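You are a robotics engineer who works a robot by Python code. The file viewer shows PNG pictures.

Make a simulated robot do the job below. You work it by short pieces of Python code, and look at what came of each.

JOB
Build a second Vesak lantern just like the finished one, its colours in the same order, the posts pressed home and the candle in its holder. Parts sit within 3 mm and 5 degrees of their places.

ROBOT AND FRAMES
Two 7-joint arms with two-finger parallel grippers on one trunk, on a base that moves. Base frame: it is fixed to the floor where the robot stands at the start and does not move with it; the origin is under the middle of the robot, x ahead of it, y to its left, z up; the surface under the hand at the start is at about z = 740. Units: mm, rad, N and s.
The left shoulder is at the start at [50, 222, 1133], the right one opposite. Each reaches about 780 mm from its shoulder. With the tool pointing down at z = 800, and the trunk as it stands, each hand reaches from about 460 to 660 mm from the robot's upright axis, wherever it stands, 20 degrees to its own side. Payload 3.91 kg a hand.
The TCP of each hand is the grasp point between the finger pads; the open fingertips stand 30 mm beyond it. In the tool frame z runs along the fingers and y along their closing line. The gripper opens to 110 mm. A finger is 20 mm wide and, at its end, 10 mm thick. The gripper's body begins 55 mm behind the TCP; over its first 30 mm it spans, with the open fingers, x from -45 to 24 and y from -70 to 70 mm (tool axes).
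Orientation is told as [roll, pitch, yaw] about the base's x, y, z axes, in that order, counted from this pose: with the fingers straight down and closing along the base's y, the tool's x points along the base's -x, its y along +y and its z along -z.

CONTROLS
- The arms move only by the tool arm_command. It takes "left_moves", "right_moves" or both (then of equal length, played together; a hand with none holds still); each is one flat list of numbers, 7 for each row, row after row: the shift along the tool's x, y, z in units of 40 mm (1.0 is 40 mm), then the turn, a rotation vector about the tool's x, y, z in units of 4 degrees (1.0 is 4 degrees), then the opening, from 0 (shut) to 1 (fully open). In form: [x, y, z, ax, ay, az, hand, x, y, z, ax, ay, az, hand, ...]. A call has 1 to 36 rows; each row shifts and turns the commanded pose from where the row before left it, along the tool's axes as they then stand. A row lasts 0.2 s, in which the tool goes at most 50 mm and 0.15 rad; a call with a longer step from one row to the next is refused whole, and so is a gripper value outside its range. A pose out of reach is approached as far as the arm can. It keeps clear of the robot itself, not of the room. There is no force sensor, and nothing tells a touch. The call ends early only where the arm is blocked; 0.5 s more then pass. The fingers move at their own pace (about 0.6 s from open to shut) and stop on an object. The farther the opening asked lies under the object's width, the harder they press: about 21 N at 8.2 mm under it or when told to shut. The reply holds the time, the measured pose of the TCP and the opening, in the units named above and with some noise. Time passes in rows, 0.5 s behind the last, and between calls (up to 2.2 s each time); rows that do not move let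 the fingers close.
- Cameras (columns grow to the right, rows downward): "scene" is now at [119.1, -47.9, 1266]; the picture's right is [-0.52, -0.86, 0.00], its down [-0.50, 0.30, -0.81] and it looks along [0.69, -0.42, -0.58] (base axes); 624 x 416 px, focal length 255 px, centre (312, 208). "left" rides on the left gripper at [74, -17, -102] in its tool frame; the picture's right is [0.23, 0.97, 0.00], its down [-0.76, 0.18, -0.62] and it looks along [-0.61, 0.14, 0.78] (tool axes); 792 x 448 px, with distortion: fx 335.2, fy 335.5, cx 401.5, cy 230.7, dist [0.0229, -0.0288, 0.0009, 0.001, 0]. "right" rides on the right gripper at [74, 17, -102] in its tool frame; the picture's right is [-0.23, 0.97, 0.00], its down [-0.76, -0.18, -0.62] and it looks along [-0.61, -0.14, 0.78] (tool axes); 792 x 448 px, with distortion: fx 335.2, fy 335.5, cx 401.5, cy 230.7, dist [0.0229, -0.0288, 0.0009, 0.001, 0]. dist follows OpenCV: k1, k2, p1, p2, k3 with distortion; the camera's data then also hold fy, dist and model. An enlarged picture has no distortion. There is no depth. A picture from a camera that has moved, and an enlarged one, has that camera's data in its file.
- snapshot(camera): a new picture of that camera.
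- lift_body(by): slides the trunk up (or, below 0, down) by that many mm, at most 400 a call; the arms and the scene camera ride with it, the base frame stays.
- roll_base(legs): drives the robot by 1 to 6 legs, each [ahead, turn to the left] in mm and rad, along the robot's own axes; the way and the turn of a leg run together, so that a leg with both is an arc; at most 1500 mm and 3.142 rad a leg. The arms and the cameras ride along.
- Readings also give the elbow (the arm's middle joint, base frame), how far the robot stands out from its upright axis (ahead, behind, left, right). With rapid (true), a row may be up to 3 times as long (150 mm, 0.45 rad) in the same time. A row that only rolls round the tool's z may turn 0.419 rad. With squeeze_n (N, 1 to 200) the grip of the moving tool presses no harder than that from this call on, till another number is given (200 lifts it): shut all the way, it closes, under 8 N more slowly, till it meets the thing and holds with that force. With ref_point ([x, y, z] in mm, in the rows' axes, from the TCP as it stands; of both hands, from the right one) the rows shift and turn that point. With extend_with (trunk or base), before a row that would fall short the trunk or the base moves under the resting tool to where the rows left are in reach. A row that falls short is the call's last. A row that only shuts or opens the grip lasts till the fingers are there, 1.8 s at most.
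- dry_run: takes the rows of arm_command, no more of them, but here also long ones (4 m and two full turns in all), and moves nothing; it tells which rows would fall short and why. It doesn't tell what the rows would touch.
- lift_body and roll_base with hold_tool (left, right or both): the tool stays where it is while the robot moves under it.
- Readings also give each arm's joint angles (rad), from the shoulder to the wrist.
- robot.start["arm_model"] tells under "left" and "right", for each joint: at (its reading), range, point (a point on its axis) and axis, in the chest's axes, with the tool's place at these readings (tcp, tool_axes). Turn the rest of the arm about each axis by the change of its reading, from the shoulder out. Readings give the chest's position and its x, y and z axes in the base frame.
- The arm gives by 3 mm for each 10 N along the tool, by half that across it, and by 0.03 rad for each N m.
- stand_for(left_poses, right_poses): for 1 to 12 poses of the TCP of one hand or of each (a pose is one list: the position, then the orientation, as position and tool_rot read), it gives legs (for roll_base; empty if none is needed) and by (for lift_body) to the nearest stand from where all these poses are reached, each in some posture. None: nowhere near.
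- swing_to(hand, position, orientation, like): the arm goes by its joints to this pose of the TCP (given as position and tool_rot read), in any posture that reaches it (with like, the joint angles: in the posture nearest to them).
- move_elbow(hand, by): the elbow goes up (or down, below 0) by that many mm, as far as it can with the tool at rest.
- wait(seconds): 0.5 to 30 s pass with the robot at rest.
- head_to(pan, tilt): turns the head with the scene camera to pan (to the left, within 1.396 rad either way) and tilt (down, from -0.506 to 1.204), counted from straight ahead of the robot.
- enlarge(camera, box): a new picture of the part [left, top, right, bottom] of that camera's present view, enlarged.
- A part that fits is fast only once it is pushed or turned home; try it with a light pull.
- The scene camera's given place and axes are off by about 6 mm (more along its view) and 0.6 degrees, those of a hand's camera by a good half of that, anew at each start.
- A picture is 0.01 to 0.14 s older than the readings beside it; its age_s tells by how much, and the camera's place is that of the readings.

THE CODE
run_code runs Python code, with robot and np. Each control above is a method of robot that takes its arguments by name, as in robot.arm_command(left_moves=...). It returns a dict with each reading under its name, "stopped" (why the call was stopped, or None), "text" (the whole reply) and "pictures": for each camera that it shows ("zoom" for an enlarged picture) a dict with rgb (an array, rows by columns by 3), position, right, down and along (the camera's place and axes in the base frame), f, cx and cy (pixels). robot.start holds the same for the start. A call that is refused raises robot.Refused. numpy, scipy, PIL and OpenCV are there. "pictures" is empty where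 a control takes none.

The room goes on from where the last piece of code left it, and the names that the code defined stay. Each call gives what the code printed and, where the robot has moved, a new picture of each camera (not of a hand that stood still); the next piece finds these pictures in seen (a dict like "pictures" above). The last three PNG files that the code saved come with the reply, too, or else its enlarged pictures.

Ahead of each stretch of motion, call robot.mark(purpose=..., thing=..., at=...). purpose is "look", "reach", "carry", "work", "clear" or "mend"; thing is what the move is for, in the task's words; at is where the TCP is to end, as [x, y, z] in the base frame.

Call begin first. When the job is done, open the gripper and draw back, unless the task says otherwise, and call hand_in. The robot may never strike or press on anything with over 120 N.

Request:
begin()

```text
The code runs in /workdir/runs/start0.
t: 0.0
left_position: [399.0, -58.0, 1008.6]
left_tool_rot: [0.0, -0.003, 0.002]
left_width: 110.0
left_joint angles: [1.553, 0.049, -1.335, 1.513, 1.539, -1.805, 1.461]
left_elbow: [345.3, 217.5, 1132.2]
right_position: [345.4, -437.0, 1054.2]
right_tool_rot: [0.002, -0.001, 0.0]
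right_width: 110.0
right_joint angles: [0.939, 1.452, -0.503, 1.868, 1.634, -2.011, 0.391]
right_elbow: [95.9, -517.4, 1116.7]
trunk travel left (down, up): [-375.0, 107.0]
robot x, y, heading: [-4.9, 3.5, -0.003]
stands out: [444.0, 293.0, 293.0, 577.0]
chest position: [-0.2, 0.8, 1133.1]
chest axes: [[1.0, 0.0, 0.0], [0.0, 1.0, 0.0], [0.0, 0.0, 1.0]]
head pan, tilt: [-0.545, 0.621]
at 0 s; pictures: scene, right, left
```

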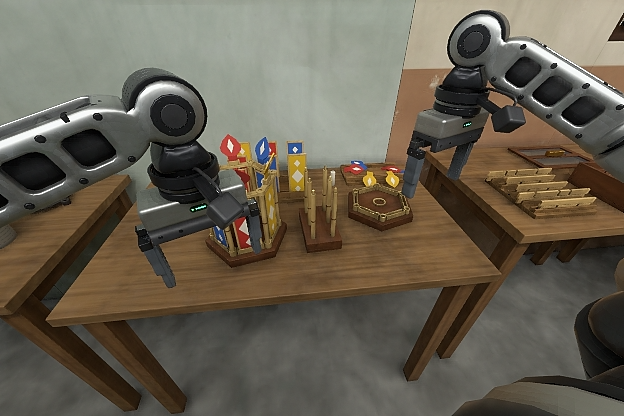

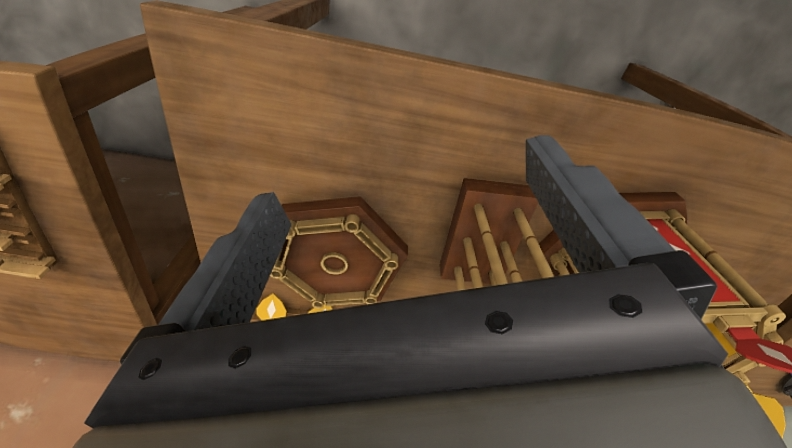

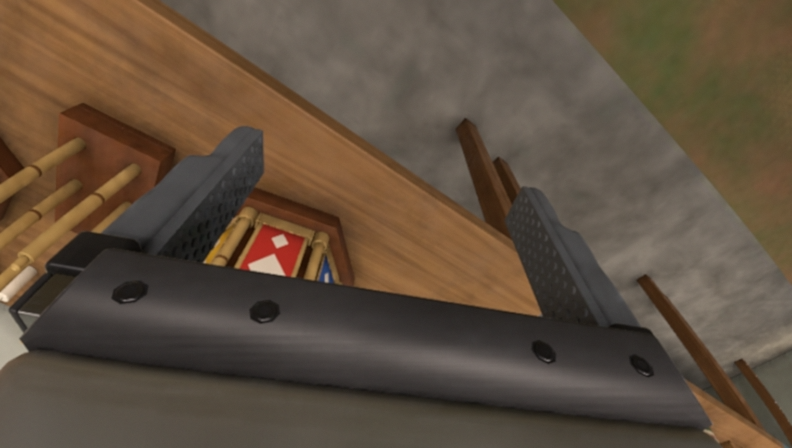

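```python
from PIL import Image
import cv2, json
print(robot.start.keys())
for k,v in robot.start.items():
    if k not in('pictures','text'): print(k,v)
for c,p in robot.start['pictures'].items():
    print(c,{k:(v if k!='rgb' else v.shape) for k,v in p.items()})
def zoom(cam,box,name):
    r=robot.enlarge(camera=cam,box=box)
    p=r['pictures']['zoom']
    Image.fromarray(p['rgb']).save(name)
    return p
z1=zoom('scene',[190,120,330,280],'z1.png')
z2=zoom('scene',[290,140,430,260],'z2.png')
z3=zoom('scene',[470,130,624,240],'z3.png')
print({k:(v if k!='rgb' else v.shape) for k,v in z1.items()})
```

```text
dict_keys(['stopped', 'text', 't', 'left_position', 'left_tool_rot', 'left_width', 'left_joint angles', 'left_elbow', 'right_position', 'right_tool_rot', 'right_width', 'right_joint angles', 'right_elbow', 'trunk travel left (down, up)', 'robot x, y, heading', 'stands out', 'chest position', 'chest axes', 'head pan, tilt', 'pictures', 'arm_model'])
stopped None
t 0.0
left_position [399.0, -58.0, 1008.6]
left_tool_rot [0.0, -0.003, 0.002]
left_width 110.0
left_joint angles [1.553, 0.049, -1.335, 1.513, 1.539, -1.805, 1.461]
left_elbow [345.3, 217.5, 1132.2]
right_position [345.4, -437.0, 1054.2]
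right_tool_rot [0.002, -0.001, 0.0]
right_width 110.0
right_joint angles [0.939, 1.452, -0.503, 1.868, 1.634, -2.011, 0.391]
right_elbow [95.9, -517.4, 1116.7]
trunk travel left (down, up) [-375.0, 107.0]
robot x, y, heading [-4.9, 3.5, -0.003]
stands out [444.0, 293.0, 293.0, 577.0]
chest position [-0.2, 0.8, 1133.1]
chest axes [[1.0, 0.0, 0.0], [0.0, 1.0, 0.0], [0.0, 0.0, 1.0]]
head pan, tilt [-0.545, 0.621]
arm_model {'left': {'at': [1.55299, 0.04852, -1.33465, 1.51337, 1.53903, -1.80484, 1.46049], 'range': [[-1.15192, 2.96706], [-0.40143, 2.56563], [-2.56563, 2.56563], [0.03491, 2.51327], [-2.86234, 2.86234], [-2.00713, 2.00713], [-3.00197, 3.00197]], 'point': [[50.0, 157.8, 0.0], [50.0, 222.2, 0.0], [139.2, 226.6, -1.6], [348.2, 217.2, -0.6], [378.1, 130.2, 20.1], [399.3, -59.1, 65.5], [399.3, -59.1, 10.5]], 'axis': [[0.0, -1.0, 0.0], [0.0178, 0.0, 0.9998], [-0.9987, -0.0484, 0.0177], [-0.0059, -0.2337, -0.9723], [-0.1084, 0.9667, -0.2317], [-0.9938, -0.1114, 0.0002], [0.0002, -0.0002, 1.0]], 'slides': [False, False, False, False, False, False, False], 'tcp': [399.3, -59.1, -124.5], 'tool_axes': [[-1.0, -0.0013, 0.0002], [-0.0013, 1.0, 0.0002], [-0.0002, 0.0002, -1.0]]}, 'right': {'at': [0.93811, 1.45211, -0.50335, 1.86768, 1.63328, -2.0101, 0.3906], 'range': [[-1.15192, 2.96706], [-0.40143, 2.56563], [-2.56563, 2.56563], [0.03491, 2.51327], [-2.86234, 2.86234], [-2.00713, 2.00713], [-3.00197, 3.00197]], 'point': [[50.0, -157.8, 0.0], [50.0, -222.2, 0.0], [58.5, -310.9, -6.2], [96.5, -516.6, -12.4], [180.7, -503.5, 28.0], [344.6, -435.9, 111.2], [344.6, -435.9, 56.2]], 'axis': [[0.0, -1.0, 0.0], [-0.5912, 0.0, -0.8065], [0.0955, -0.993, -0.07], [-0.4163, -0.1037, 0.9033], [0.8368, 0.345, 0.4252], [0.3811, -0.9246, 0.0003], [0.0, -0.0003, -1.0]], 'slides': [False, False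, False, False, False, False, False], 'tcp': [344.6, -436.0, -78.8], 'tool_axes': [[-1.0, -0.0003, 0.0], [-0.0003, 1.0, -0.0003], [0.0, -0.0003, -1.0]]}}
scene {'position': array([ 119.1,  -47.9, 1266. ]), 'right': array([-0.5184, -0.8551,  0.    ]), 'down': array([-0.4982,  0.302 , -0.8128]), 'along': array([ 0.695 , -0.4213, -0.5826]), 'f': 254.8, 'cx': 312.0, 'cy': 208.0, 'age_s': 0.087, 'rgb': (416, 624, 3)}
right {'position': array([ 269.4, -417.2, 1154.9]), 'right': array([0.2273, 0.9738, 0.0014]), 'down': array([ 0.7615, -0.1786,  0.6231]), 'along': array([ 0.607 , -0.1406, -0.7822]), 'f': 335.2, 'cx': 401.5, 'cy': 230.7, 'fy': 335.5, 'dist': array([ 0.0229, -0.0288,  0.0009,  0.001 ,  0.    ]), 'model': 'radial', 'age_s': 0.103, 'rgb': (448, 792, 3)}
left {'position': array([ 325.9,  -76.4, 1110.6]), 'right': array([-2.283e-01,  9.735e-01, -1.000e-04]), 'down': array([0.762 , 0.1788, 0.6224]), 'along': array([ 0.6059,  0.1421, -0.7828]), 'f': 335.2, 'cx': 401.5, 'cy': 230.7, 'fy': 335.5, 'dist': array([ 0.0229, -0.0288,  0.0009,  0.001 ,  0.    ]), 'model': 'radial', 'age_s': 0.097, 'rgb': (448, 792, 3)}
{'position': array([ 119.1,  -47.9, 1266. ]), 'right': array([-0.5184, -0.8551,  0.    ]), 'down': array([-0.4982,  0.302 , -0.8128]), 'along': array([ 0.695 , -0.4213, -0.5826]), 'f': 662.4, 'cx': 447.2, 'cy': 228.8, 'age_s': 0.087, 'rgb': (416, 624, 3)}
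at 0 s; pictures: z1.png, z2.png, z3.png
```

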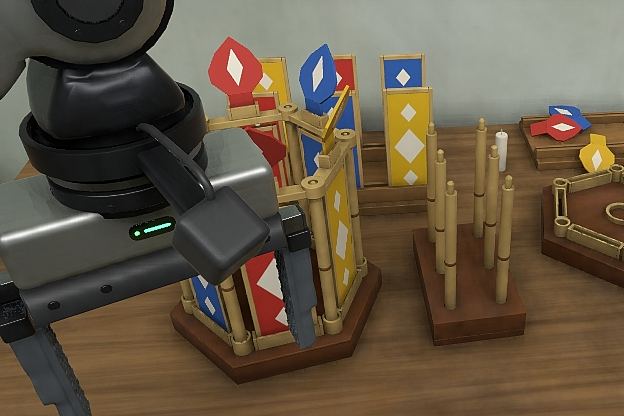

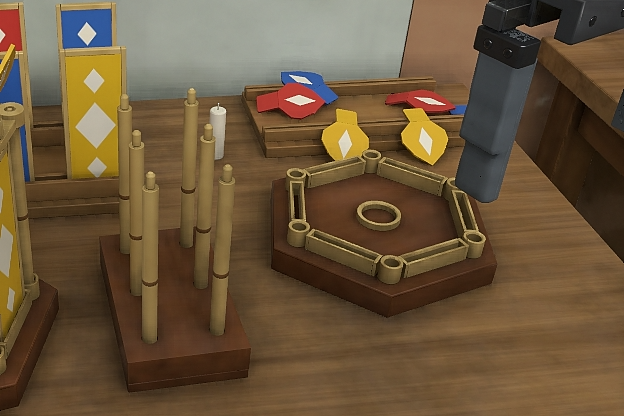

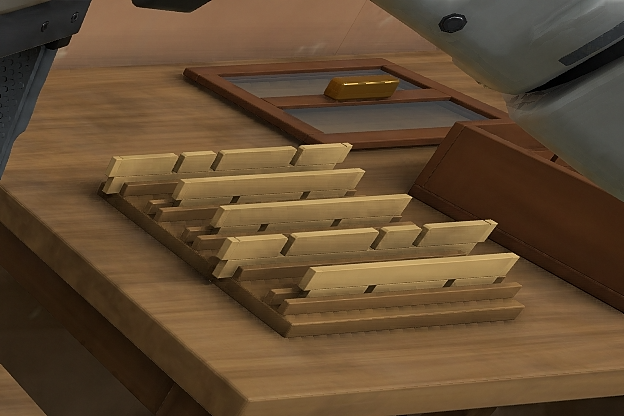

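```python
z1=zoom('scene',[205,130,309,200],'z1.png')
z2=zoom('scene',[325,150,429,220],'z2.png')
z3=zoom('scene',[200,190,304,270],'z3.png')
```

```text
at 0 s; pictures: z1.png, z2.png, z3.png
```

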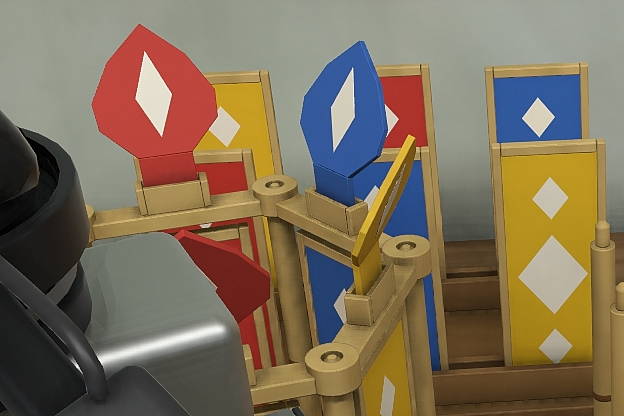

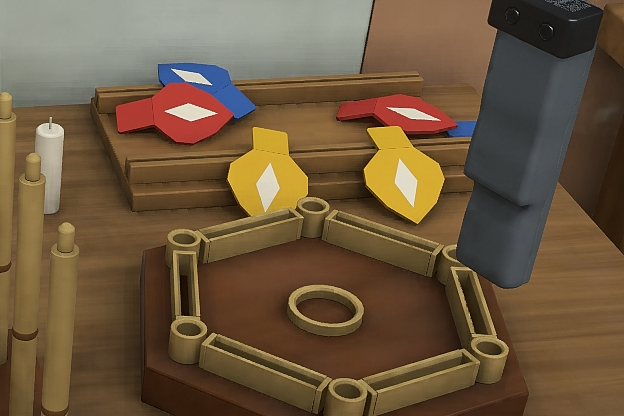

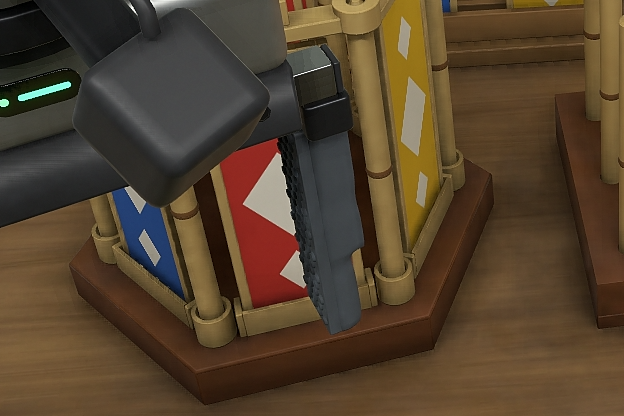

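```python
z1=zoom('scene',[0,140,240,300],'z1.png')
z2=zoom('scene',[110,150,214,220],'z2.png')
z3=zoom('right',[220,170,450,320],'z3.png')
```

```text
at 0 s; pictures: z1.png, z2.png, z3.png
```

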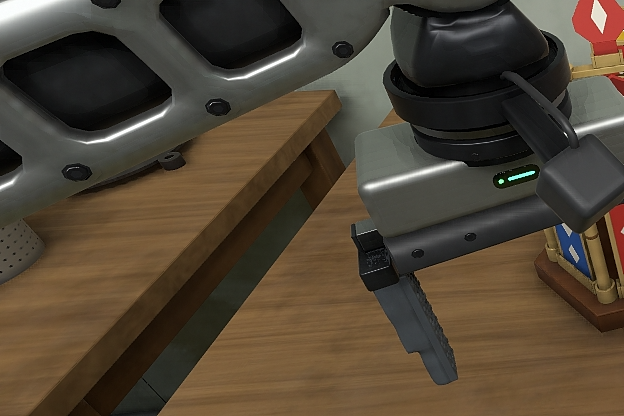

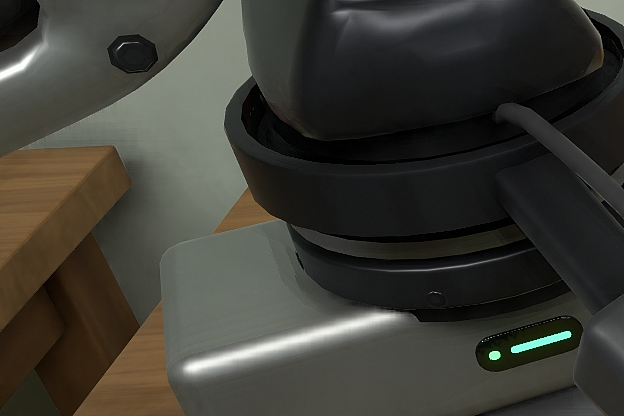

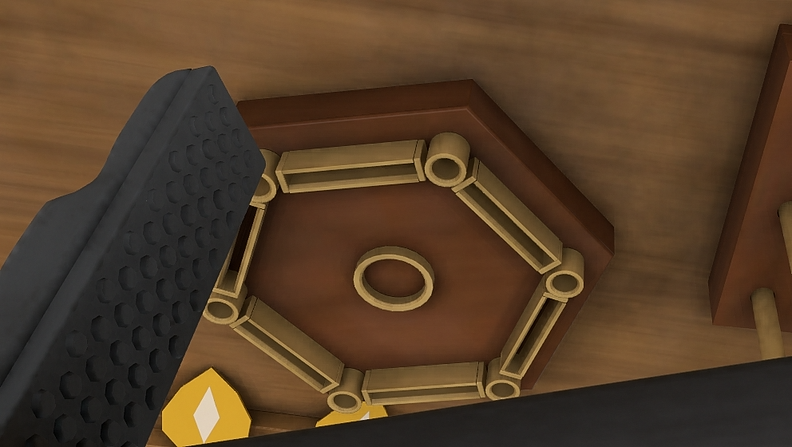

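```python
from scipy.spatial.transform import Rotation as Rot
np.set_printoptions(precision=1,suppress=True,linewidth=160)
def ray(p,u,v):
    if 'dist' in p and p.get('dist') is not None:
        K=np.array([[p['f'],0,p['cx']],[0,p.get('fy',p['f']),p['cy']],[0,0,1]])
        x,y=cv2.undistortPoints(np.array([[[u,v]]],float),K,np.array(p['dist'])).ravel()
    else:
        x=(u-p['cx'])/p['f']; y=(v-p['cy'])/p.get('fy',p['f'])
    d=x*np.array(p['right'])+y*np.array(p['down'])+np.array(p['along'])
    return np.array(p['position'],float),d/np.linalg.norm(d)
def onz(p,u,v,z):
    o,d=ray(p,u,v); return o+d*(z-o[2])/d[2]
def proj(p,X):
    X=np.atleast_2d(X)-np.array(p['position'])
    c=np.stack([X@p['right'],X@p['down'],X@p['along']],1)
    x=c[:,0]/c[:,2]; y=c[:,1]/c[:,2]
    if 'dist' in p and p.get('dist') is not None:
        k1,k2,p1,p2,k3=p['dist']; r2=x*x+y*y; s=1+k1*r2+k2*r2*r2+k3*r2**3
        x,y=x*s+2*p1*x*y+p2*(r2+2*x*x), y*s+p1*(r2+2*y*y)+2*p2*x*y
    return np.stack([p['f']*x+p['cx'],p.get('fy',p['f'])*y+p['cy']],1)
def tri(obs):
    A=np.zeros((3,3));b=np.zeros(3);R=[]
    for p,u,v in obs:
        o,d=ray(p,u,v);M=np.eye(3)-np.outer(d,d);A+=M;b+=M@o;R.append((o,M))
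    X=np.linalg.solve(A,b)
    return X,[round(float(np.linalg.norm(M@(X-o))),1) for o,M in R]
S0=robot.start['pictures']['scene'];R0=robot.start['pictures']['right'];L0=robot.start['pictures']['left']
zr=z3
zs=zoom('scene',[325,150,429,220],'z2.png')
print(tri([(zs,326,303),(zr,394,282)]))
# sockets
for a,b in [((187,327),(447,170)),((183,238),(565,283)),((312,205),(503,390)),((489,348),(223,308)),((345,391),(257,185))]:
    print(a,onz(zs,*a,775),onz(zr,*b,775))
for uv in [(47,316),(500,275),(418,160),(137,190)]:
    print('table',onz(S0,*uv,740))
for uv in [(143,3)]:
    print(onz(R0,*uv,740))
print(tri([(S0,500,275),(R0,143,3)]))
```

```text
(array([ 590.4, -592.5,  798.9]), [3.9, 3.9])
(187, 327) [ 642.9 -538.3  775. ] [ 541.6 -552.7  775. ]
(183, 238) [ 719.2 -597.4  775. ] [ 627.8 -516.   775. ]
(312, 205) [ 707.9 -693.4  775. ] [ 703.5 -572.3  775. ]
(489, 348) [ 540.1 -668.6  775. ] [ 603.8 -700.1  775. ]
(345, 391) [ 552.5 -572.4  775. ] [ 529.3 -645.6  775. ]
table [699.5 290.3 740. ]
table [ 239.  -690.5  740. ]
table [  821.1 -1069.2   740. ]
table [1207.   97.  740.]
[ 237.1 -683.8  740. ]
(array([ 237.3, -678. ,  749.7]), [0.7, 0.7])
at 0 s; pictures: z2.png
```

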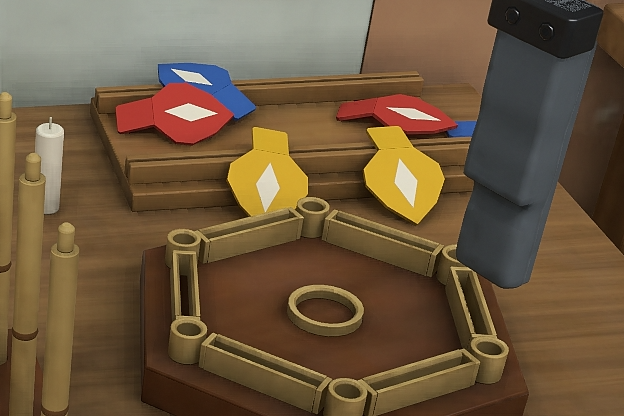

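```python
za=zoom('scene',[290,140,430,260],'z1.png')
zb=zoom('right',[430,160,700,310],'z2.png')
zc=zoom('left',[0,90,380,310],'z3.png')
```

```text
at 0 s; pictures: z1.png, z2.png, z3.png
```

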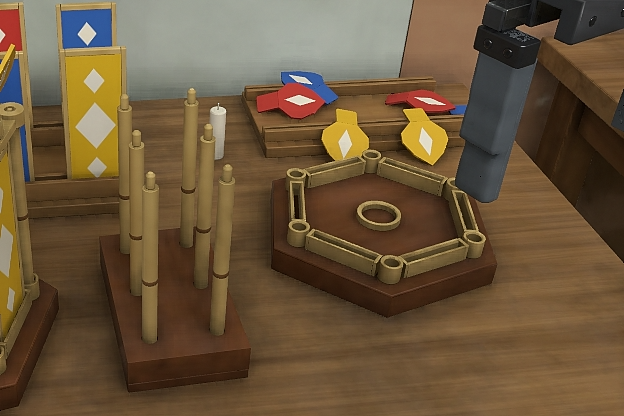

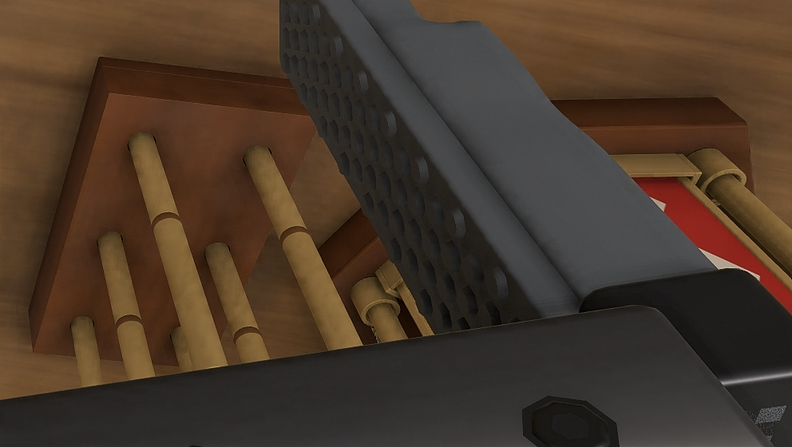

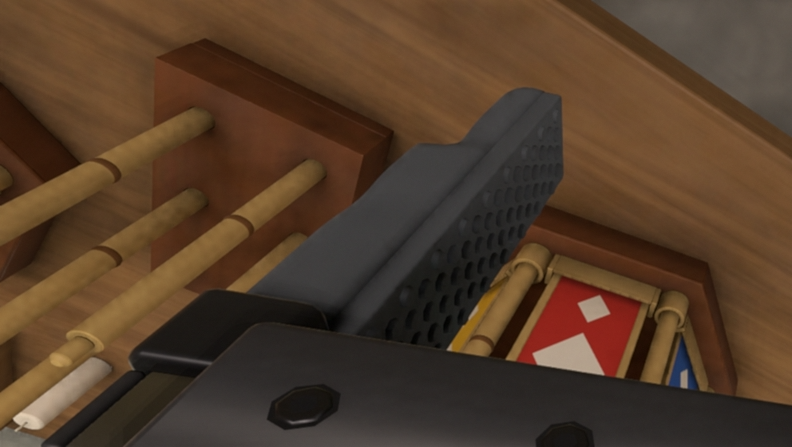

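```python
print('rack front right top',tri([(za,250,348),(zb,108,93),(zc,157,58)]))
print('rack front right bot',tri([(za,248,377),(zb,101,57),(zc,204,39)]))
print('rack front left top',tri([(za,127,363),(zc,362,154)]))
print('post FL tip',tri([(za,150,173),(zc,53,360)]))
print('candle wick',tri([(za,218,103),(zc,14,431)]))
zt=752
for nm,uv in dict(FL=(47,316),FR=(500,275),BR=(418,160),BL=(137,190)).items():
    print(nm,onz(S0,*uv,zt))
for nm,uv in dict(candle=(219,158),petalrackFL=(265,157),petalrackBL=(244,118),panelrackFR=(120,217),red=(295,100),yel=(345,145),yel2=(425,140)).items():
    print(nm,onz(za,*uv,zt))
```

```text
rack front right top (array([ 516.1, -386. ,  781.2]), [5.0, 2.1, 3.4])
rack front right bot (array([ 515. , -384.8,  751.2]), [4.6, 1.9, 3.3])
rack front left top (array([ 537.3, -283.5,  800.2]), [3.9, 3.9])
post FL tip (array([ 564.9, -323.1,  939.1]), [4.4, 4.4])
candle wick (array([ 854.1, -592.8,  794.9]), [4.9, 4.9])
FL [686.3 282.5 752. ]
FR [ 236.3 -675.8  752. ]
BR [  805.1 -1045.9   752. ]
BL [1182.2   93.7  752. ]
candle [ 818.8 -569.8  752. ]
petalrackFL [ 793.4 -615.9  752. ]
petalrackBL [ 881.6 -651.3  752. ]
panelrackFR [ 774.2 -414.2  752. ]
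red [ 887.  -735.5  752. ]
yel [ 767.  -712.5  752. ]
yel2 [ 727.1 -800.9  752. ]
at 0 s; pictures: none, as the robot has not moved
```

```python
robot.mark(purpose="look",thing="table edge and room for the base",at=[399,-58,1009])
r=robot.head_to(pan=-0.44,tilt=1.2)
print(r['text'])
```

```text
t: 1.4
left_position: [399.0, -58.0, 1008.6]
left_tool_rot: [0.0, -0.003, 0.002]
left_width: 110.0
left_joint angles: [1.553, 0.049, -1.335, 1.513, 1.539, -1.805, 1.461]
left_elbow: [345.3, 217.5, 1132.2]
right_position: [345.4, -437.0, 1054.2]
right_tool_rot: [0.002, -0.001, 0.0]
right_width: 110.0
right_joint angles: [0.939, 1.452, -0.503, 1.868, 1.634, -2.011, 0.391]
right_elbow: [95.9, -517.4, 1116.7]
trunk travel left (down, up): [-375.0, 107.0]
robot x, y, heading: [-4.9, 3.5, -0.003]
stands out: [444.0, 293.0, 293.0, 577.0]
chest position: [-0.2, 0.8, 1133.1]
chest axes: [[1.0, 0.0, 0.0], [0.0, 1.0, 0.0], [0.0, 0.0, 1.0]]
head pan, tilt: [-0.438, 1.199]
at 1 s; pictures: scene
```

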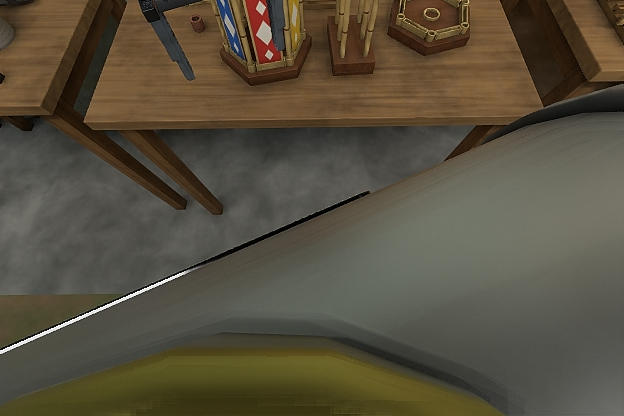

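```python
S1=seen['scene']
print({k:v for k,v in S1.items() if k!='rgb'})
z=zoom('scene',[130,0,250,80],'z1.png')
H=-0.44
nvec=np.array([np.cos(H),np.sin(H),0]);tvec=np.array([-np.sin(H),np.cos(H),0])
def nt(n,t,z): return n*nvec+t*tvec+np.array([0,0,z])
def to_nt(X): X=np.array(X);return np.array([X@nvec,X@tvec,X[2]])
print(to_nt(onz(S1,197,28,750)))
for nn in (900,1000,1080,1150,1250):
    r=robot.stand_for(right_poses=[list(nt(nn,-330,790))+[0,0,H]])
    print(nn,r['text'] if isinstance(r,dict) else r)
```

```text
{'position': array([  92.6,  -24.6, 1221.3]), 'right': array([-0.4, -0.9,  0. ]), 'down': array([-0.8,  0.4, -0.4]), 'along': array([ 0.3, -0.2, -0.9]), 'f': 254.8, 'cx': 312.0, 'cy': 208.0, 'age_s': 0.109}
[806.  333.4 750. ]
900 legs: [[0.0, -0.785], [318.2, 0.0], [0.0, 0.785]]
by: -100.0
1000 legs: [[0.0, -0.785], [424.3, 0.0], [0.0, 0.785]]
by: -300.0
1080 legs: [[0.0, -0.644], [375.0, 0.0], [0.0, 1.168]]
by: -300.0
1150 legs: None
by: None
1250 legs: None
by: None
at 1 s; pictures: scene, z1.png
```

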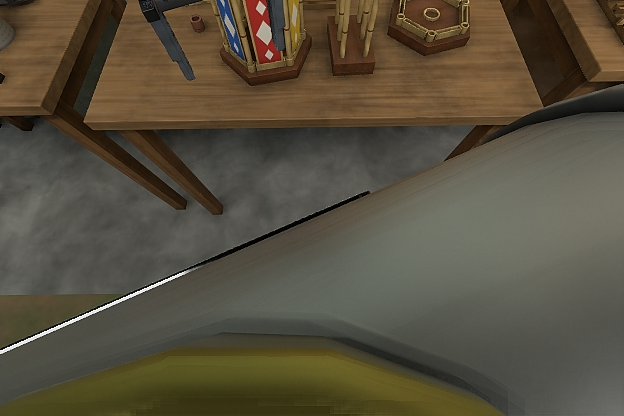

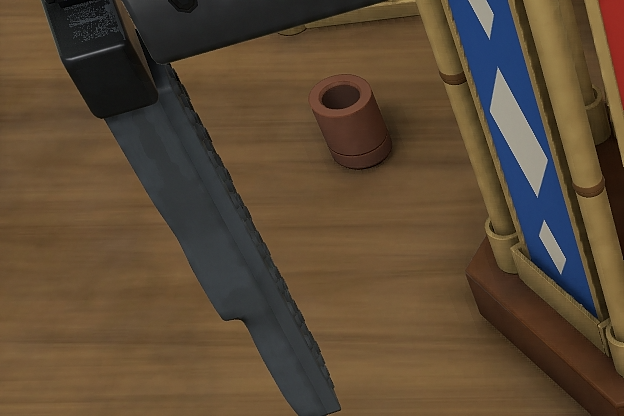

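```python
for P in ([-1500,0,800],[-1000,-800,800],[-2500,0,800],[0,1500,800]):
    r=robot.stand_for(right_poses=[P+[0,0,np.arctan2(P[1],P[0])]])
    print(P,r['text'].replace('\n',' '))
def endpose(legs,x=0,y=0,h=0):
    for a,t in legs:
        if abs(t)<1e-6: x+=a*np.cos(h);y+=a*np.sin(h)
        else:
            x+=a/t*(np.sin(h+t)-np.sin(h)); y+=-a/t*(np.cos(h+t)-np.cos(h)); h+=t
    return x,y,h
for nn,tt in ((1040,-330),(1100,-330),(1120,-330),(1100,-100),(1150,-100),(1100,100),(1100,300),(1000,-450),(1080,-450)):
  for hand in ('right','left'):
    r=robot.stand_for(**{hand+'_poses':[list(nt(nn,tt,790))+[0,0,H]]})
    if r['legs'] is None: print(nn,tt,hand,None);continue
    x,y,h=endpose(r['legs'])
    print(nn,tt,hand,round(x),round(y),to_nt([x,y,0]),round(h-H,2),r['by'])
# table legs
print([to_nt(onz(S1,*uv,0)) for uv in [(220,213),(184,208)]])
print([to_nt(onz(S0,*uv,0)) for uv in [(178,414),(410,381),(133,410),(442,358)]])
```

```text
[-1500, 0, 800] legs: [[0.0, -0.072], [-1052.7, 0.0], [0.0, -0.19]] by: -100.0
[-1000, -800, 800] legs: [[0.0, 0.508], [-772.2, 0.0], [0.0, -0.508]] by: 0.0
[-2500, 0, 800] legs: None by: None
[0, 1500, 800] legs: [[0.0, -1.311], [-1164.3, 0.0], [0.0, 2.358]] by: 0.0
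1040 -330 right 300 -300 [ 399.3 -143.5    0. ] 0.44 -300.0
1040 -330 left 225 -300 [ 331.4 -175.5    0. ] -1.13 -300.0
1100 -330 right None
1100 -330 left None
1120 -330 right None
1120 -330 left None
1100 -100 right 300 -225 [367.2 -76.    0. ] 0.96 -300.0
1100 -100 left 300 -225 [367.2 -76.    0. ] -1.13 -300.0
1150 -100 right None
1150 -100 left None
1100 100 right 375 -75 [371.2  92.    0. ] 1.49 -300.0
1100 100 left 375 -75 [371.2  92.    0. ] -1.13 -300.0
1100 300 right 375 -75 [371.2  92.    0. ] 1.49 -300.0
1100 300 left 375 -75 [371.2  92.    0. ] -1.13 -300.0
1000 -450 right 300 -300 [ 399.3 -143.5    0. ] 0.44 -300.0
1000 -450 left None
1080 -450 right None
1080 -450 left None
[array([541.4, 487.6,   0. ]), array([568.4, 676.4,   0. ])]
[array([531.5, 504.9,   0. ]), array([ 546.2, -468.2,    0. ]), array([564.2, 690.3,   0. ]), array([ 621.7, -656.7,    0. ])]
at 1 s; pictures: scene
```

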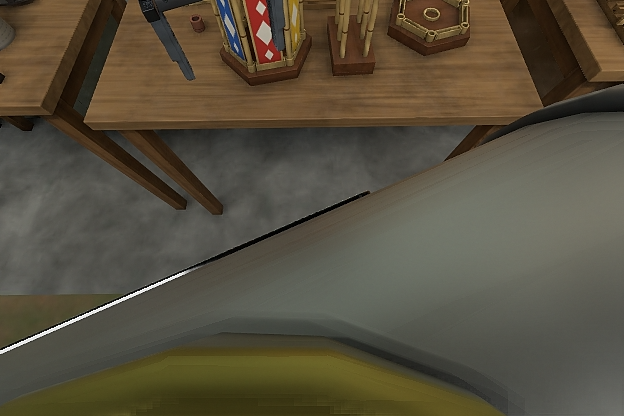

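```python
from scipy.optimize import least_squares
AM=robot.start['arm_model']
RD=np.diag([-1.,1.,-1.])
def rpy2R(r): return Rot.from_euler('xyz',r).as_matrix()@RD
def R2rpy(R): return Rot.from_matrix(R@RD.T).as_euler('xyz')
def rodr(a,th):
    K=np.array([[0,-a[2],a[1]],[a[2],0,-a[0]],[-a[1],a[0],0]]);return np.eye(3)+np.sin(th)*K+(1-np.cos(th))*K@K
_AM={h:dict(at=np.array(m['at']),pt=np.array(m['point']),ax=np.array(m['axis'])/np.linalg.norm(m['axis'],axis=1)[:,None],tcp=np.array(m['tcp']),T=np.array(m['tool_axes']).T,rng=np.array(m['range'])) for h,m in AM.items()}
def fk(h,q,pts=False):
    m=_AM[h];R=np.eye(3);t=np.zeros(3);P=[];A=[]
    for i in range(7):
        P.append(R@m['pt'][i]+t);A.append(R@m['ax'][i])
        Ri=rodr(m['ax'][i],q[i]-m['at'][i]);ti=m['pt'][i]-Ri@m['pt'][i]
        t=R@ti+t;R=R@Ri
    p=R@m['tcp']+t
    if pts: return p,R@m['T'],np.array(P),np.array(A)
    return p,R@m['T']
def ik(h,p,R,q0,it=60):
    m=_AM[h];q=np.array(q0,float);lo=m['rng'][:,0]+0.02;hi=m['rng'][:,1]-0.02
    for k in range(it):
        pp,RR,P,A=fk(h,q,True)
        e=np.r_[p-pp,300*Rot.from_matrix(R@RR.T).as_rotvec()]
        if np.linalg.norm(e)<0.05:break
        J=np.vstack([np.cross(A,pp-P).T,300*A.T])
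        free=np.ones(7,bool)
        for _ in range(3):
            Jf=J*free
            dq=Jf.T@np.linalg.solve(Jf@Jf.T+25*np.eye(6),e)
            bad=((q<=lo+1e-6)&(dq<0))|((q>=hi-1e-6)&(dq>0))
            if not (bad&free).any():break
            free&=~bad
        s=np.abs(dq).max()
        if s>0.3:dq*=0.3/s
        q=np.clip(q+dq,lo,hi)
    return q,np.linalg.norm(e)
q0=_AM['right']['at']
for dz in (-130,-230,-330):
    print('tcp below shoulder',dz)
    for x in range(650,150,-50):
        s=''
        for y in range(300,-701,-100):
            q,e=ik('right',np.array([x,y,dz]),rpy2R([0,0,0]),q0)
            if e<1:
                _,_,P,A=fk('right',q,True); s+='%5d/%4.1f'%(P[3][2],q[5])
            else: s+='     -    '
        print(x,s)
```

```text
tcp below shoulder -130
650      -         -         -         -         -         -         -         -         -         -         -    
600      -         -         -         -        9/-1.8    1/-1.8    1/-1.8   15/-1.8     -         -         -    
550      -         -         -        5/-1.8   -7/-1.8  -14/-1.8  -16/-1.9  -16/-1.9    1/-1.8     -         -    
500      -         -        9/-1.8   -8/-1.8  -19/-1.9  -25/-1.9  -32/-1.9  -36/-1.9  -27/-1.9     -         -    
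450      -         -       -1/-1.8  -20/-1.9  -32/-1.9  -39/-1.9  -46/-2.0  -40/-1.9  -38/-1.9  -25/-1.9     -    
400      -         -       -8/-1.8  -26/-1.9  -40/-1.9  -47/-2.0  -48/-2.0  -54/-2.0  -38/-1.9  -36/-1.9     -    
350      -         -      -11/-1.8  -28/-1.9  -43/-1.9  -52/-2.0  -56/-2.0  -21/-1.9    6/-1.8   -6/-1.8  -19/-1.9
300      -         -      -12/-1.8  -30/-1.9  -45/-1.9  -56/-2.0  -42/-1.9   39/-1.6   66/-1.5   53/-1.6  -10/-1.8
250      -         -       -9/-1.8  -26/-1.9  -44/-1.9     -         -       92/-1.4   99/-1.4   84/-1.5   45/-1.6
200      -         -       -5/-1.8  -15/-1.8     -         -         -      113/-1.4  112/-1.4   98/-1.4   70/-1.5
tcp below shoulder -230
650      -         -         -         -         -         -         -         -         -         -         -    
600      -         -         -         -      -55/-1.7  -65/-1.7  -62/-1.7  -43/-1.6     -         -         -    
550      -         -         -      -64/-1.7  -81/-1.7  -86/-1.8  -85/-1.8  -83/-1.8  -57/-1.7     -         -    
500      -         -      -57/-1.7  -85/-1.8 -102/-1.8 -110/-1.8 -112/-1.9  -98/-1.8  -81/-1.7     -         -    
450      -         -      -76/-1.7 -101/-1.8 -117/-1.9 -127/-1.9 -112/-1.8  -90/-1.8  -78/-1.7  -66/-1.7     -    
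400      -         -      -89/-1.8 -111/-1.8 -130/-1.9 -130/-1.9 -102/-1.8  -68/-1.7  -48/-1.6  -55/-1.6     -    
350      -         -      -97/-1.8 -122/-1.9 -138/-1.9 -129/-1.9  -84/-1.7  -25/-1.5    3/-1.4   -8/-1.5  -47/-1.6
300      -         -     -105/-1.8 -131/-1.9 -148/-2.0 -126/-1.9  -49/-1.6   30/-1.3   53/-1.2   39/-1.3  -10/-1.5
250      -         -     -113/-1.9 -132/-1.9 -145/-2.0     -         -       77/-1.1   87/-1.1   69/-1.2   29/-1.3
200      -         -     -111/-1.8 -141/-2.0     -         -         -      111/-1.0  108/-1.0   87/-1.1   51/-1.2
tcp below shoulder -330
650      -         -         -         -         -         -         -         -         -         -         -    
600      -         -         -         -      -94/-1.5 -112/-1.5 -106/-1.5     -         -         -         -    
550      -         -         -     -114/-1.5 -138/-1.6 -142/-1.6 -135/-1.6 -120/-1.5     -         -         -    
500      -         -     -106/-1.5 -146/-1.6 -158/-1.7 -155/-1.7 -143/-1.6 -128/-1.6 -113/-1.5     -         -    
450      -         -     -138/-1.6 -166/-1.7 -171/-1.7 -162/-1.7 -142/-1.6 -120/-1.5 -106/-1.5  -97/-1.5     -    
400      -         -     -160/-1.7 -180/-1.8 -181/-1.8 -163/-1.7 -131/-1.6  -95/-1.4  -77/-1.4  -84/-1.4     -    
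350      -         -     -171/-1.7 -193/-1.8 -189/-1.8 -162/-1.7 -111/-1.5  -58/-1.3  -32/-1.2  -43/-1.2  -78/-1.4
300      -         -     -186/-1.8 -204/-1.8 -197/-1.8 -157/-1.7  -82/-1.4  -13/-1.1   11/-1.0    0/-1.1  -47/-1.2
250      -         -     -192/-1.8 -215/-1.9 -206/-1.9 -151/-1.7  -46/-1.3   26/-1.0   46/-0.9   32/-0.9  -10/-1.1
200      -         -     -202/-1.8 -225/-1.9 -213/-1.9     -         -       59/-0.8   72/-0.7   54/-0.8   15/-1.0
at 1 s; pictures: none, as the robot has not moved
```

```python
from scipy.spatial.transform import Slerp
from scipy.ndimage import uniform_filter1d
ST={}; CMD={}; GRIP={'left':1.0,'right':1.0}; LOG=[]
def upd(r,reset=()):
    for k,v in r.items():
        if k not in('pictures','text'): ST[k]=v
    for h in reset: CMD[h]=meas(h)
    return r
def meas(h): return np.array(ST[h+'_position'],float),rpy2R(ST[h+'_tool_rot'])
upd(r if 'left_position' in r else robot.start,('left','right'))
def Rt(yaw,pitch=0,roll=0):
    # yaw (deg) counted from the table normal; pitch>0 leans the fingers outward (ahead)
    return Rot.from_euler('z',H+np.radians(yaw)).as_matrix()@Rot.from_euler('y',-np.radians(pitch)).as_matrix()@Rot.from_euler('x',np.radians(roll)).as_matrix()@RD
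def plan(h,wps,smooth=0.4,start=None,g0=None):
    # wps: dicts p,R,g,v (mm/s),w (rad/s),T (min time)
    p,R=start if start is not None else CMD[h]; g=GRIP[h] if g0 is None else g0
    ts=[0];P=[p];Q=[R];G=[g]
    for w in wps:
        p2=np.array(w.get('p',P[-1]),float);R2=w.get('R',Q[-1]);g2=w.get('g',G[-1])
        ang=np.linalg.norm(Rot.from_matrix(Q[-1].T@R2).as_rotvec())
        T=max(np.linalg.norm(p2-P[-1])/w.get('v',200),ang/w.get('w',0.65),w.get('T',0.02))
        ts.append(ts[-1]+T);P.append(p2);Q.append(R2);G.append(g2)
    n=max(1,int(np.ceil((ts[-1]+smooth)/0.2-1e-6)))
    ts=np.array(ts)*(n*0.2-smooth)/ts[-1]
    tt=np.arange(-100,n*20+101)*0.01
    tc=np.clip(tt-smooth/2,0,ts[-1])
    Pd=np.stack([np.interp(tc,ts,np.array(P)[:,i]) for i in range(3)],1)
    Qd=Slerp(ts,Rot.from_matrix(np.array(Q)))(tc).as_quat()
    for i in range(1,len(Qd)):
        if Qd[i]@Qd[i-1]<0:Qd[i]*=-1
    Gd=np.interp(tc,ts,G)
    k=int(round(smooth/0.01))
    if k>1:
        k=k//2*2-1
        Pd=uniform_filter1d(Pd,k,axis=0,mode='nearest');Qd=uniform_filter1d(Qd,k,axis=0,mode='nearest')
    idx=100+20*np.arange(1,n+1)
    return [(Pd[i],Rot.from_quat(Qd[i]).as_matrix(),float(np.clip(Gd[i],0,1))) for i in idx]
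def rows(start,poses):
    p,R=start;out=[]
    for p2,R2,g in poses:
        out+=list(R.T@(p2-p)/40)+list(np.degrees(Rot.from_matrix(R.T@R2).as_rotvec())/4)+[g]
        p,R=p2,R2
    return [float(x) for x in out]
def show(h):
    p,R=meas(h);pc,Rc=CMD[h]
    print(h,'t',ST['t'],'ntz',to_nt(p),'err(ntz)',np.round(to_nt(p-pc),2),'rot err deg',np.round(to_nt(np.degrees(Rot.from_matrix(R@Rc.T).as_rotvec())),2).tolist(),'w',ST[h+'_width'],'elbow',to_nt(ST[h+'_elbow']),'chest z',ST['chest position'][2],'q',ST[h+'_joint angles'],'stopped',ST['stopped'])
def run(pl,**kw):
    n=max(len(v) for v in pl.values())
    pl={h:v+[v[-1]]*(n-len(v)) for h,v in pl.items()}
    for i in range(0,n,36):
        a={h+'_moves':rows(CMD[h],v[i:i+36]) for h,v in pl.items()}
        r=upd(robot.arm_command(**a,**kw))
        for h,v in pl.items():
            l=v[i:i+36][-1];CMD[h]=(l[0].copy(),l[1].copy());GRIP[h]=l[2]
        if r['stopped'] or 'short' in r['text']:
            print('!!!',r['text']);break
    for h in pl: show(h)
    return r
def go(h,*wps,smooth=0.4,**kw): return run({h:plan(h,wps,smooth)},**kw)
def dry(h,*wps,smooth=0.4):
    pl=plan(h,wps,smooth)
    if len(pl)>36:
        s=int(np.ceil(len(pl)/36));pl=pl[::-1][::s][::-1]
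    r=robot.dry_run(**{h+'_moves':rows(CMD[h],pl)});print('dry',len(pl),r['text']);return r
def mark(purpose,thing,at): robot.mark(purpose=purpose,thing=thing,at=[float(x) for x in at])
mark('reach','candle holder',[330,480,1110])
r=upd(robot.lift_body(by=100),('left','right'));print(r['text'])
Rl=rpy2R([0,0,0.6])
dry('left',dict(p=[430,220,1110]),dict(p=[330,520,1110],R=Rl,g=0.6))
```

```text
t: 3.1
left_position: [397.7, -59.4, 1107.3]
left_tool_rot: [0.0, -0.003, 0.002]
left_width: 110.0
left_joint angles: [1.56, 0.049, -1.337, 1.513, 1.546, -1.803, 1.461]
left_elbow: [346.6, 217.3, 1231.3]
right_position: [345.6, -436.1, 1154.0]
right_tool_rot: [0.0, 0.001, 0.0]
right_width: 110.0
right_joint angles: [0.99, 1.456, -0.555, 1.866, 1.639, -2.009, 0.391]
right_elbow: [97.8, -515.5, 1218.4]
trunk travel left (down, up): [-475.0, 7.0]
robot x, y, heading: [-4.9, 3.5, -0.003]
stands out: [444.0, 293.0, 293.0, 577.0]
chest position: [1.1, -0.1, 1230.6]
chest axes: [[1.0, 0.0, -0.0002], [0.0, 1.0, 0.0001], [0.0002, -0.0001, 1.0]]
head pan, tilt: [-0.438, 1.199]
dry 17 every row is in reach
at 3 s; pictures: scene, right, left
```

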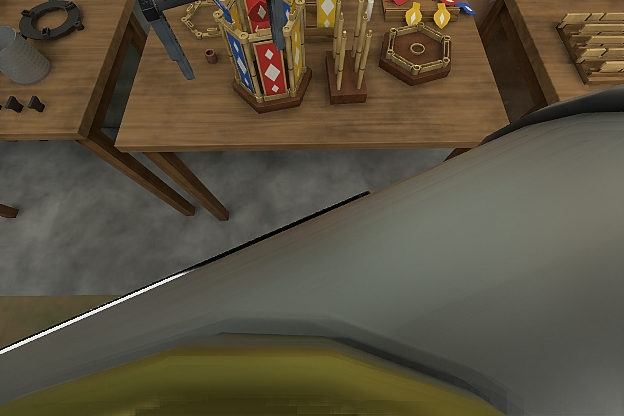

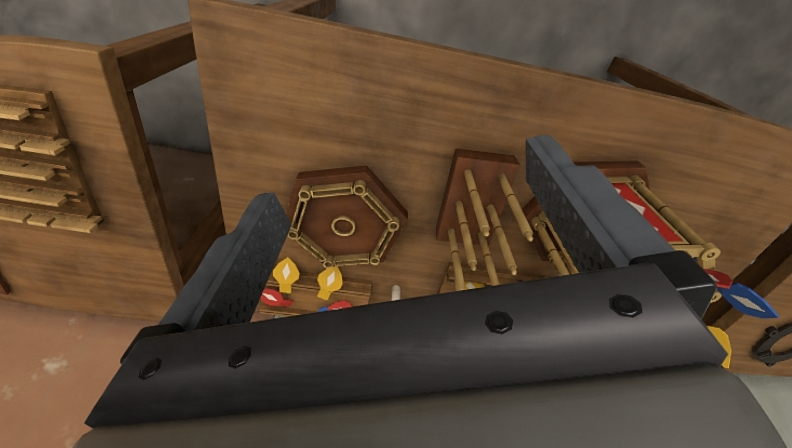

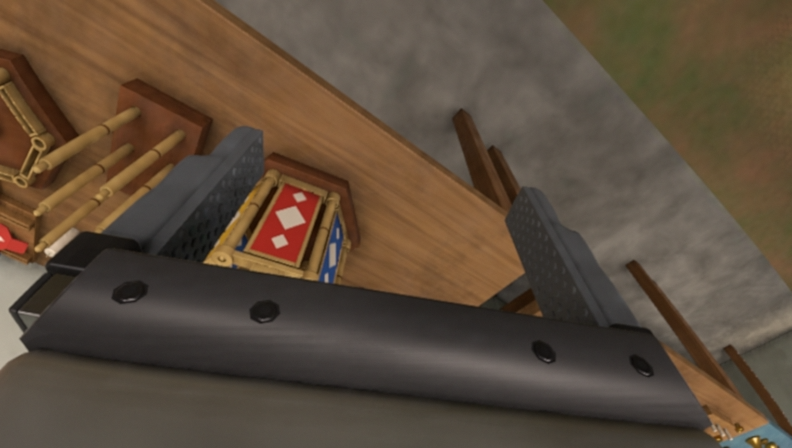

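```python
PIC={}
PIC['r1_base']=zoom('right',[270,160,430,320],'z1.png')
PIC['r1_posts']=zoom('right',[420,140,560,300],'z2.png')
mark('reach','candle holder',[330,520,1110])
r=go('left',dict(p=[430,220,1110]),dict(p=[330,520,1110],R=Rl,g=0.6))
r=upd(robot.head_to(pan=-0.44,tilt=0.62))
PIC['s2']=r['pictures']['scene']
PIC['s2_model']=zoom('scene',[200,150,310,300],'z1.png')
PIC['s2_left']=zoom('scene',[150,190,260,260],'z2.png')
PIC['s2_right']=zoom('scene',[330,170,470,270],'z3.png')
```

```text
left t 7.0 ntz [  78.8  612.7 1112.4] err(ntz) [1.7 1.7 2.4] rot err deg [-0.11, -0.07, -0.34] w 66.2 elbow [-176.2  494.5 1238.2] chest z 1232.8 q [1.545, 1.635, -1.318, 1.7, 1.604, -1.796, 0.663] stopped None
Traceback (most recent call last):
  File "code12", line 8, in <module>
    PIC['s2']=r['pictures']['scene']
              ~~~~~~~~~~~~~^^^^^^^^^
KeyError: 'scene'
at 8 s; pictures: scene, left, z1.png, z2.png
```

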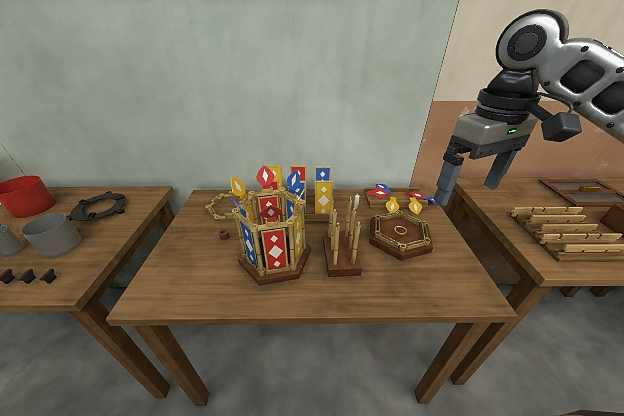

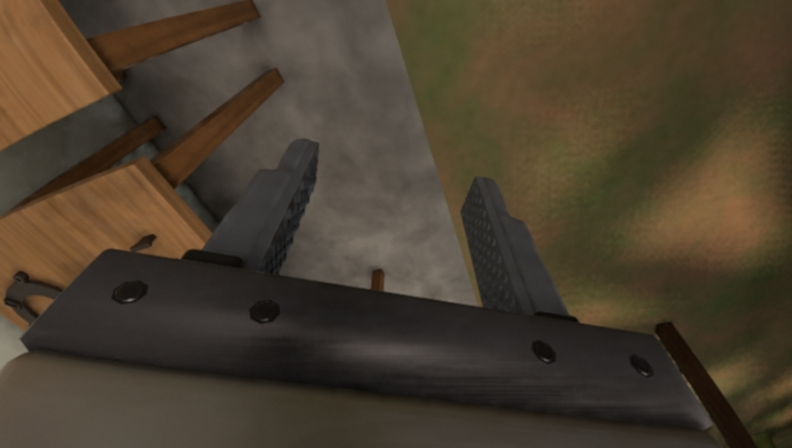

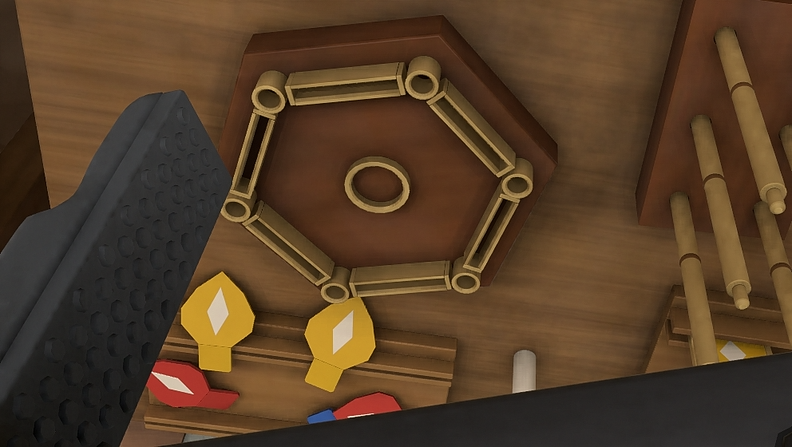

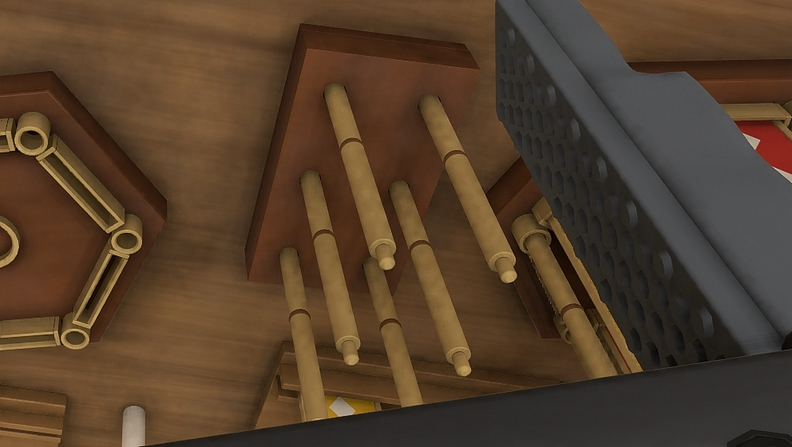

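```python
PIC['s2']=seen['scene']
PIC['s2_model']=zoom('scene',[190,160,350,290],'z1.png')
PIC['s2_top']=zoom('scene',[222,162,326,232],'z2.png')
PIC['s2_bot']=zoom('scene',[222,220,326,290],'z3.png')
```

```text
at 8 s; pictures: z1.png, z2.png, z3.png
```

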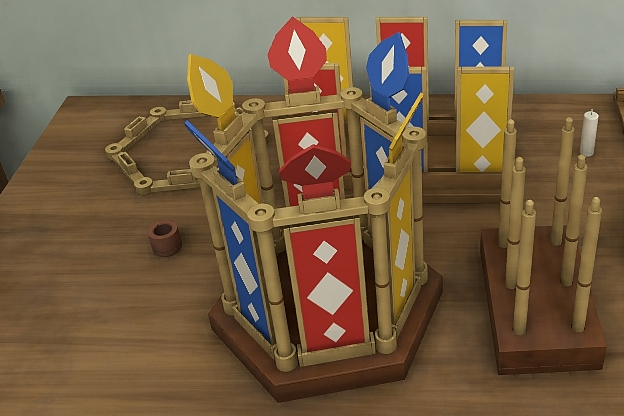

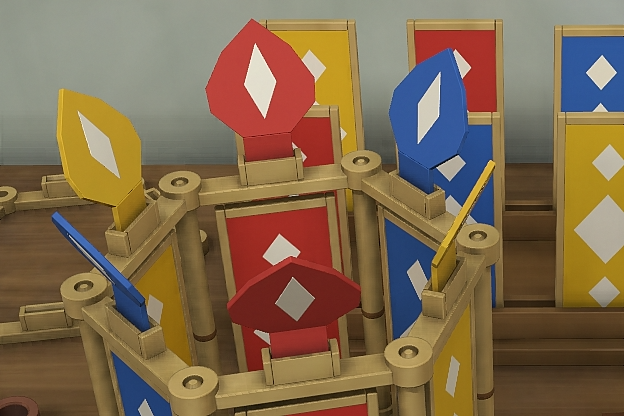

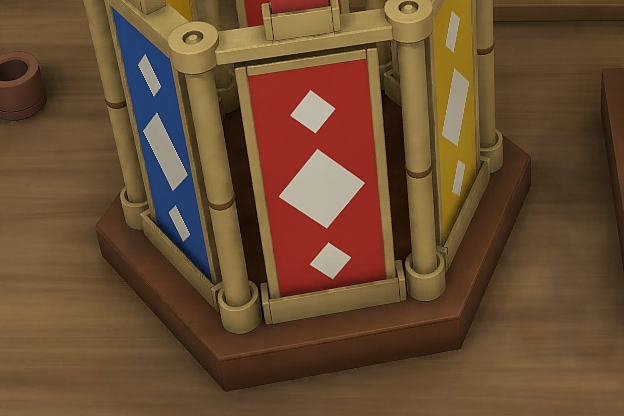

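```python
PIC['s2_ring']=zoom('scene',[180,180,284,250],'z1.png')
PIC['s2_base']=zoom('scene',[345,195,449,265],'z2.png')
PIC['s2_pet']=zoom('scene',[345,165,449,235],'z3.png')
```

```text
at 8 s; pictures: z1.png, z2.png, z3.png
```

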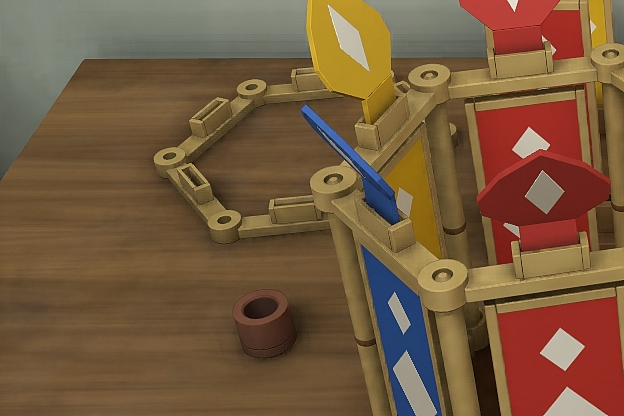

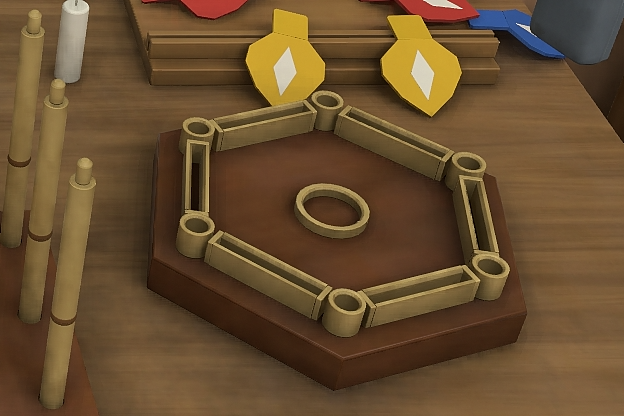

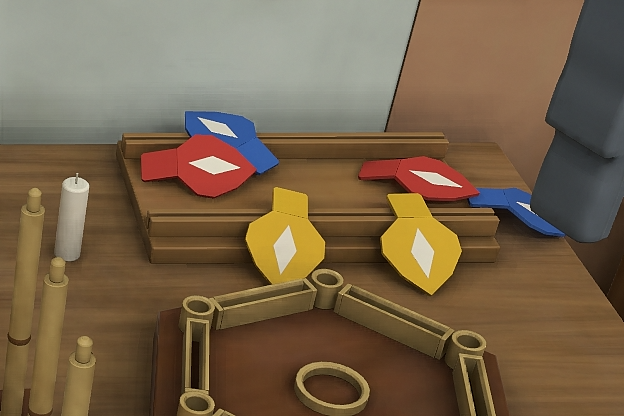

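```python
PIC['s2_posts']=zoom('scene',[280,185,410,282],'z1.png')
PIC['s2_pan']=zoom('scene',[255,160,359,230],'z2.png')
zt=PIC['s0_top']=None
# model dims from two scene views (start picture z-crop geometry)
def crop(p,box,W=624):
    s=W/(box[2]-box[0]);q=dict(p);q['f']=p['f']*s;q['cx']=(p['cx']-box[0])*s;q['cy']=(p['cy']-box[1])*s;return q
s0t=crop(S0,[205,130,309,200]);s2t=PIC['s2_top']
for a,b in [((275,185),(361,160)),((406,246),(478,235)),((333,357),(408,351)),((140,25),(252,19)),((362,41),(450,48))]:
    X,e=tri([(s0t,*a),(s2t,*b)]);print(to_nt(X),e)
```

```text
[802.2 109.8 956.3] [0.5, 0.5]
[729.4  46.9 958.5] [0.1, 0.1]
[642.3  73.8 957. ] [0.6, 0.6]
[ 817.1  160.5 1029.3] [0.6, 0.6]
[ 783.2   60.5 1030.5] [0.2, 0.2]
at 8 s; pictures: z1.png, z2.png
```

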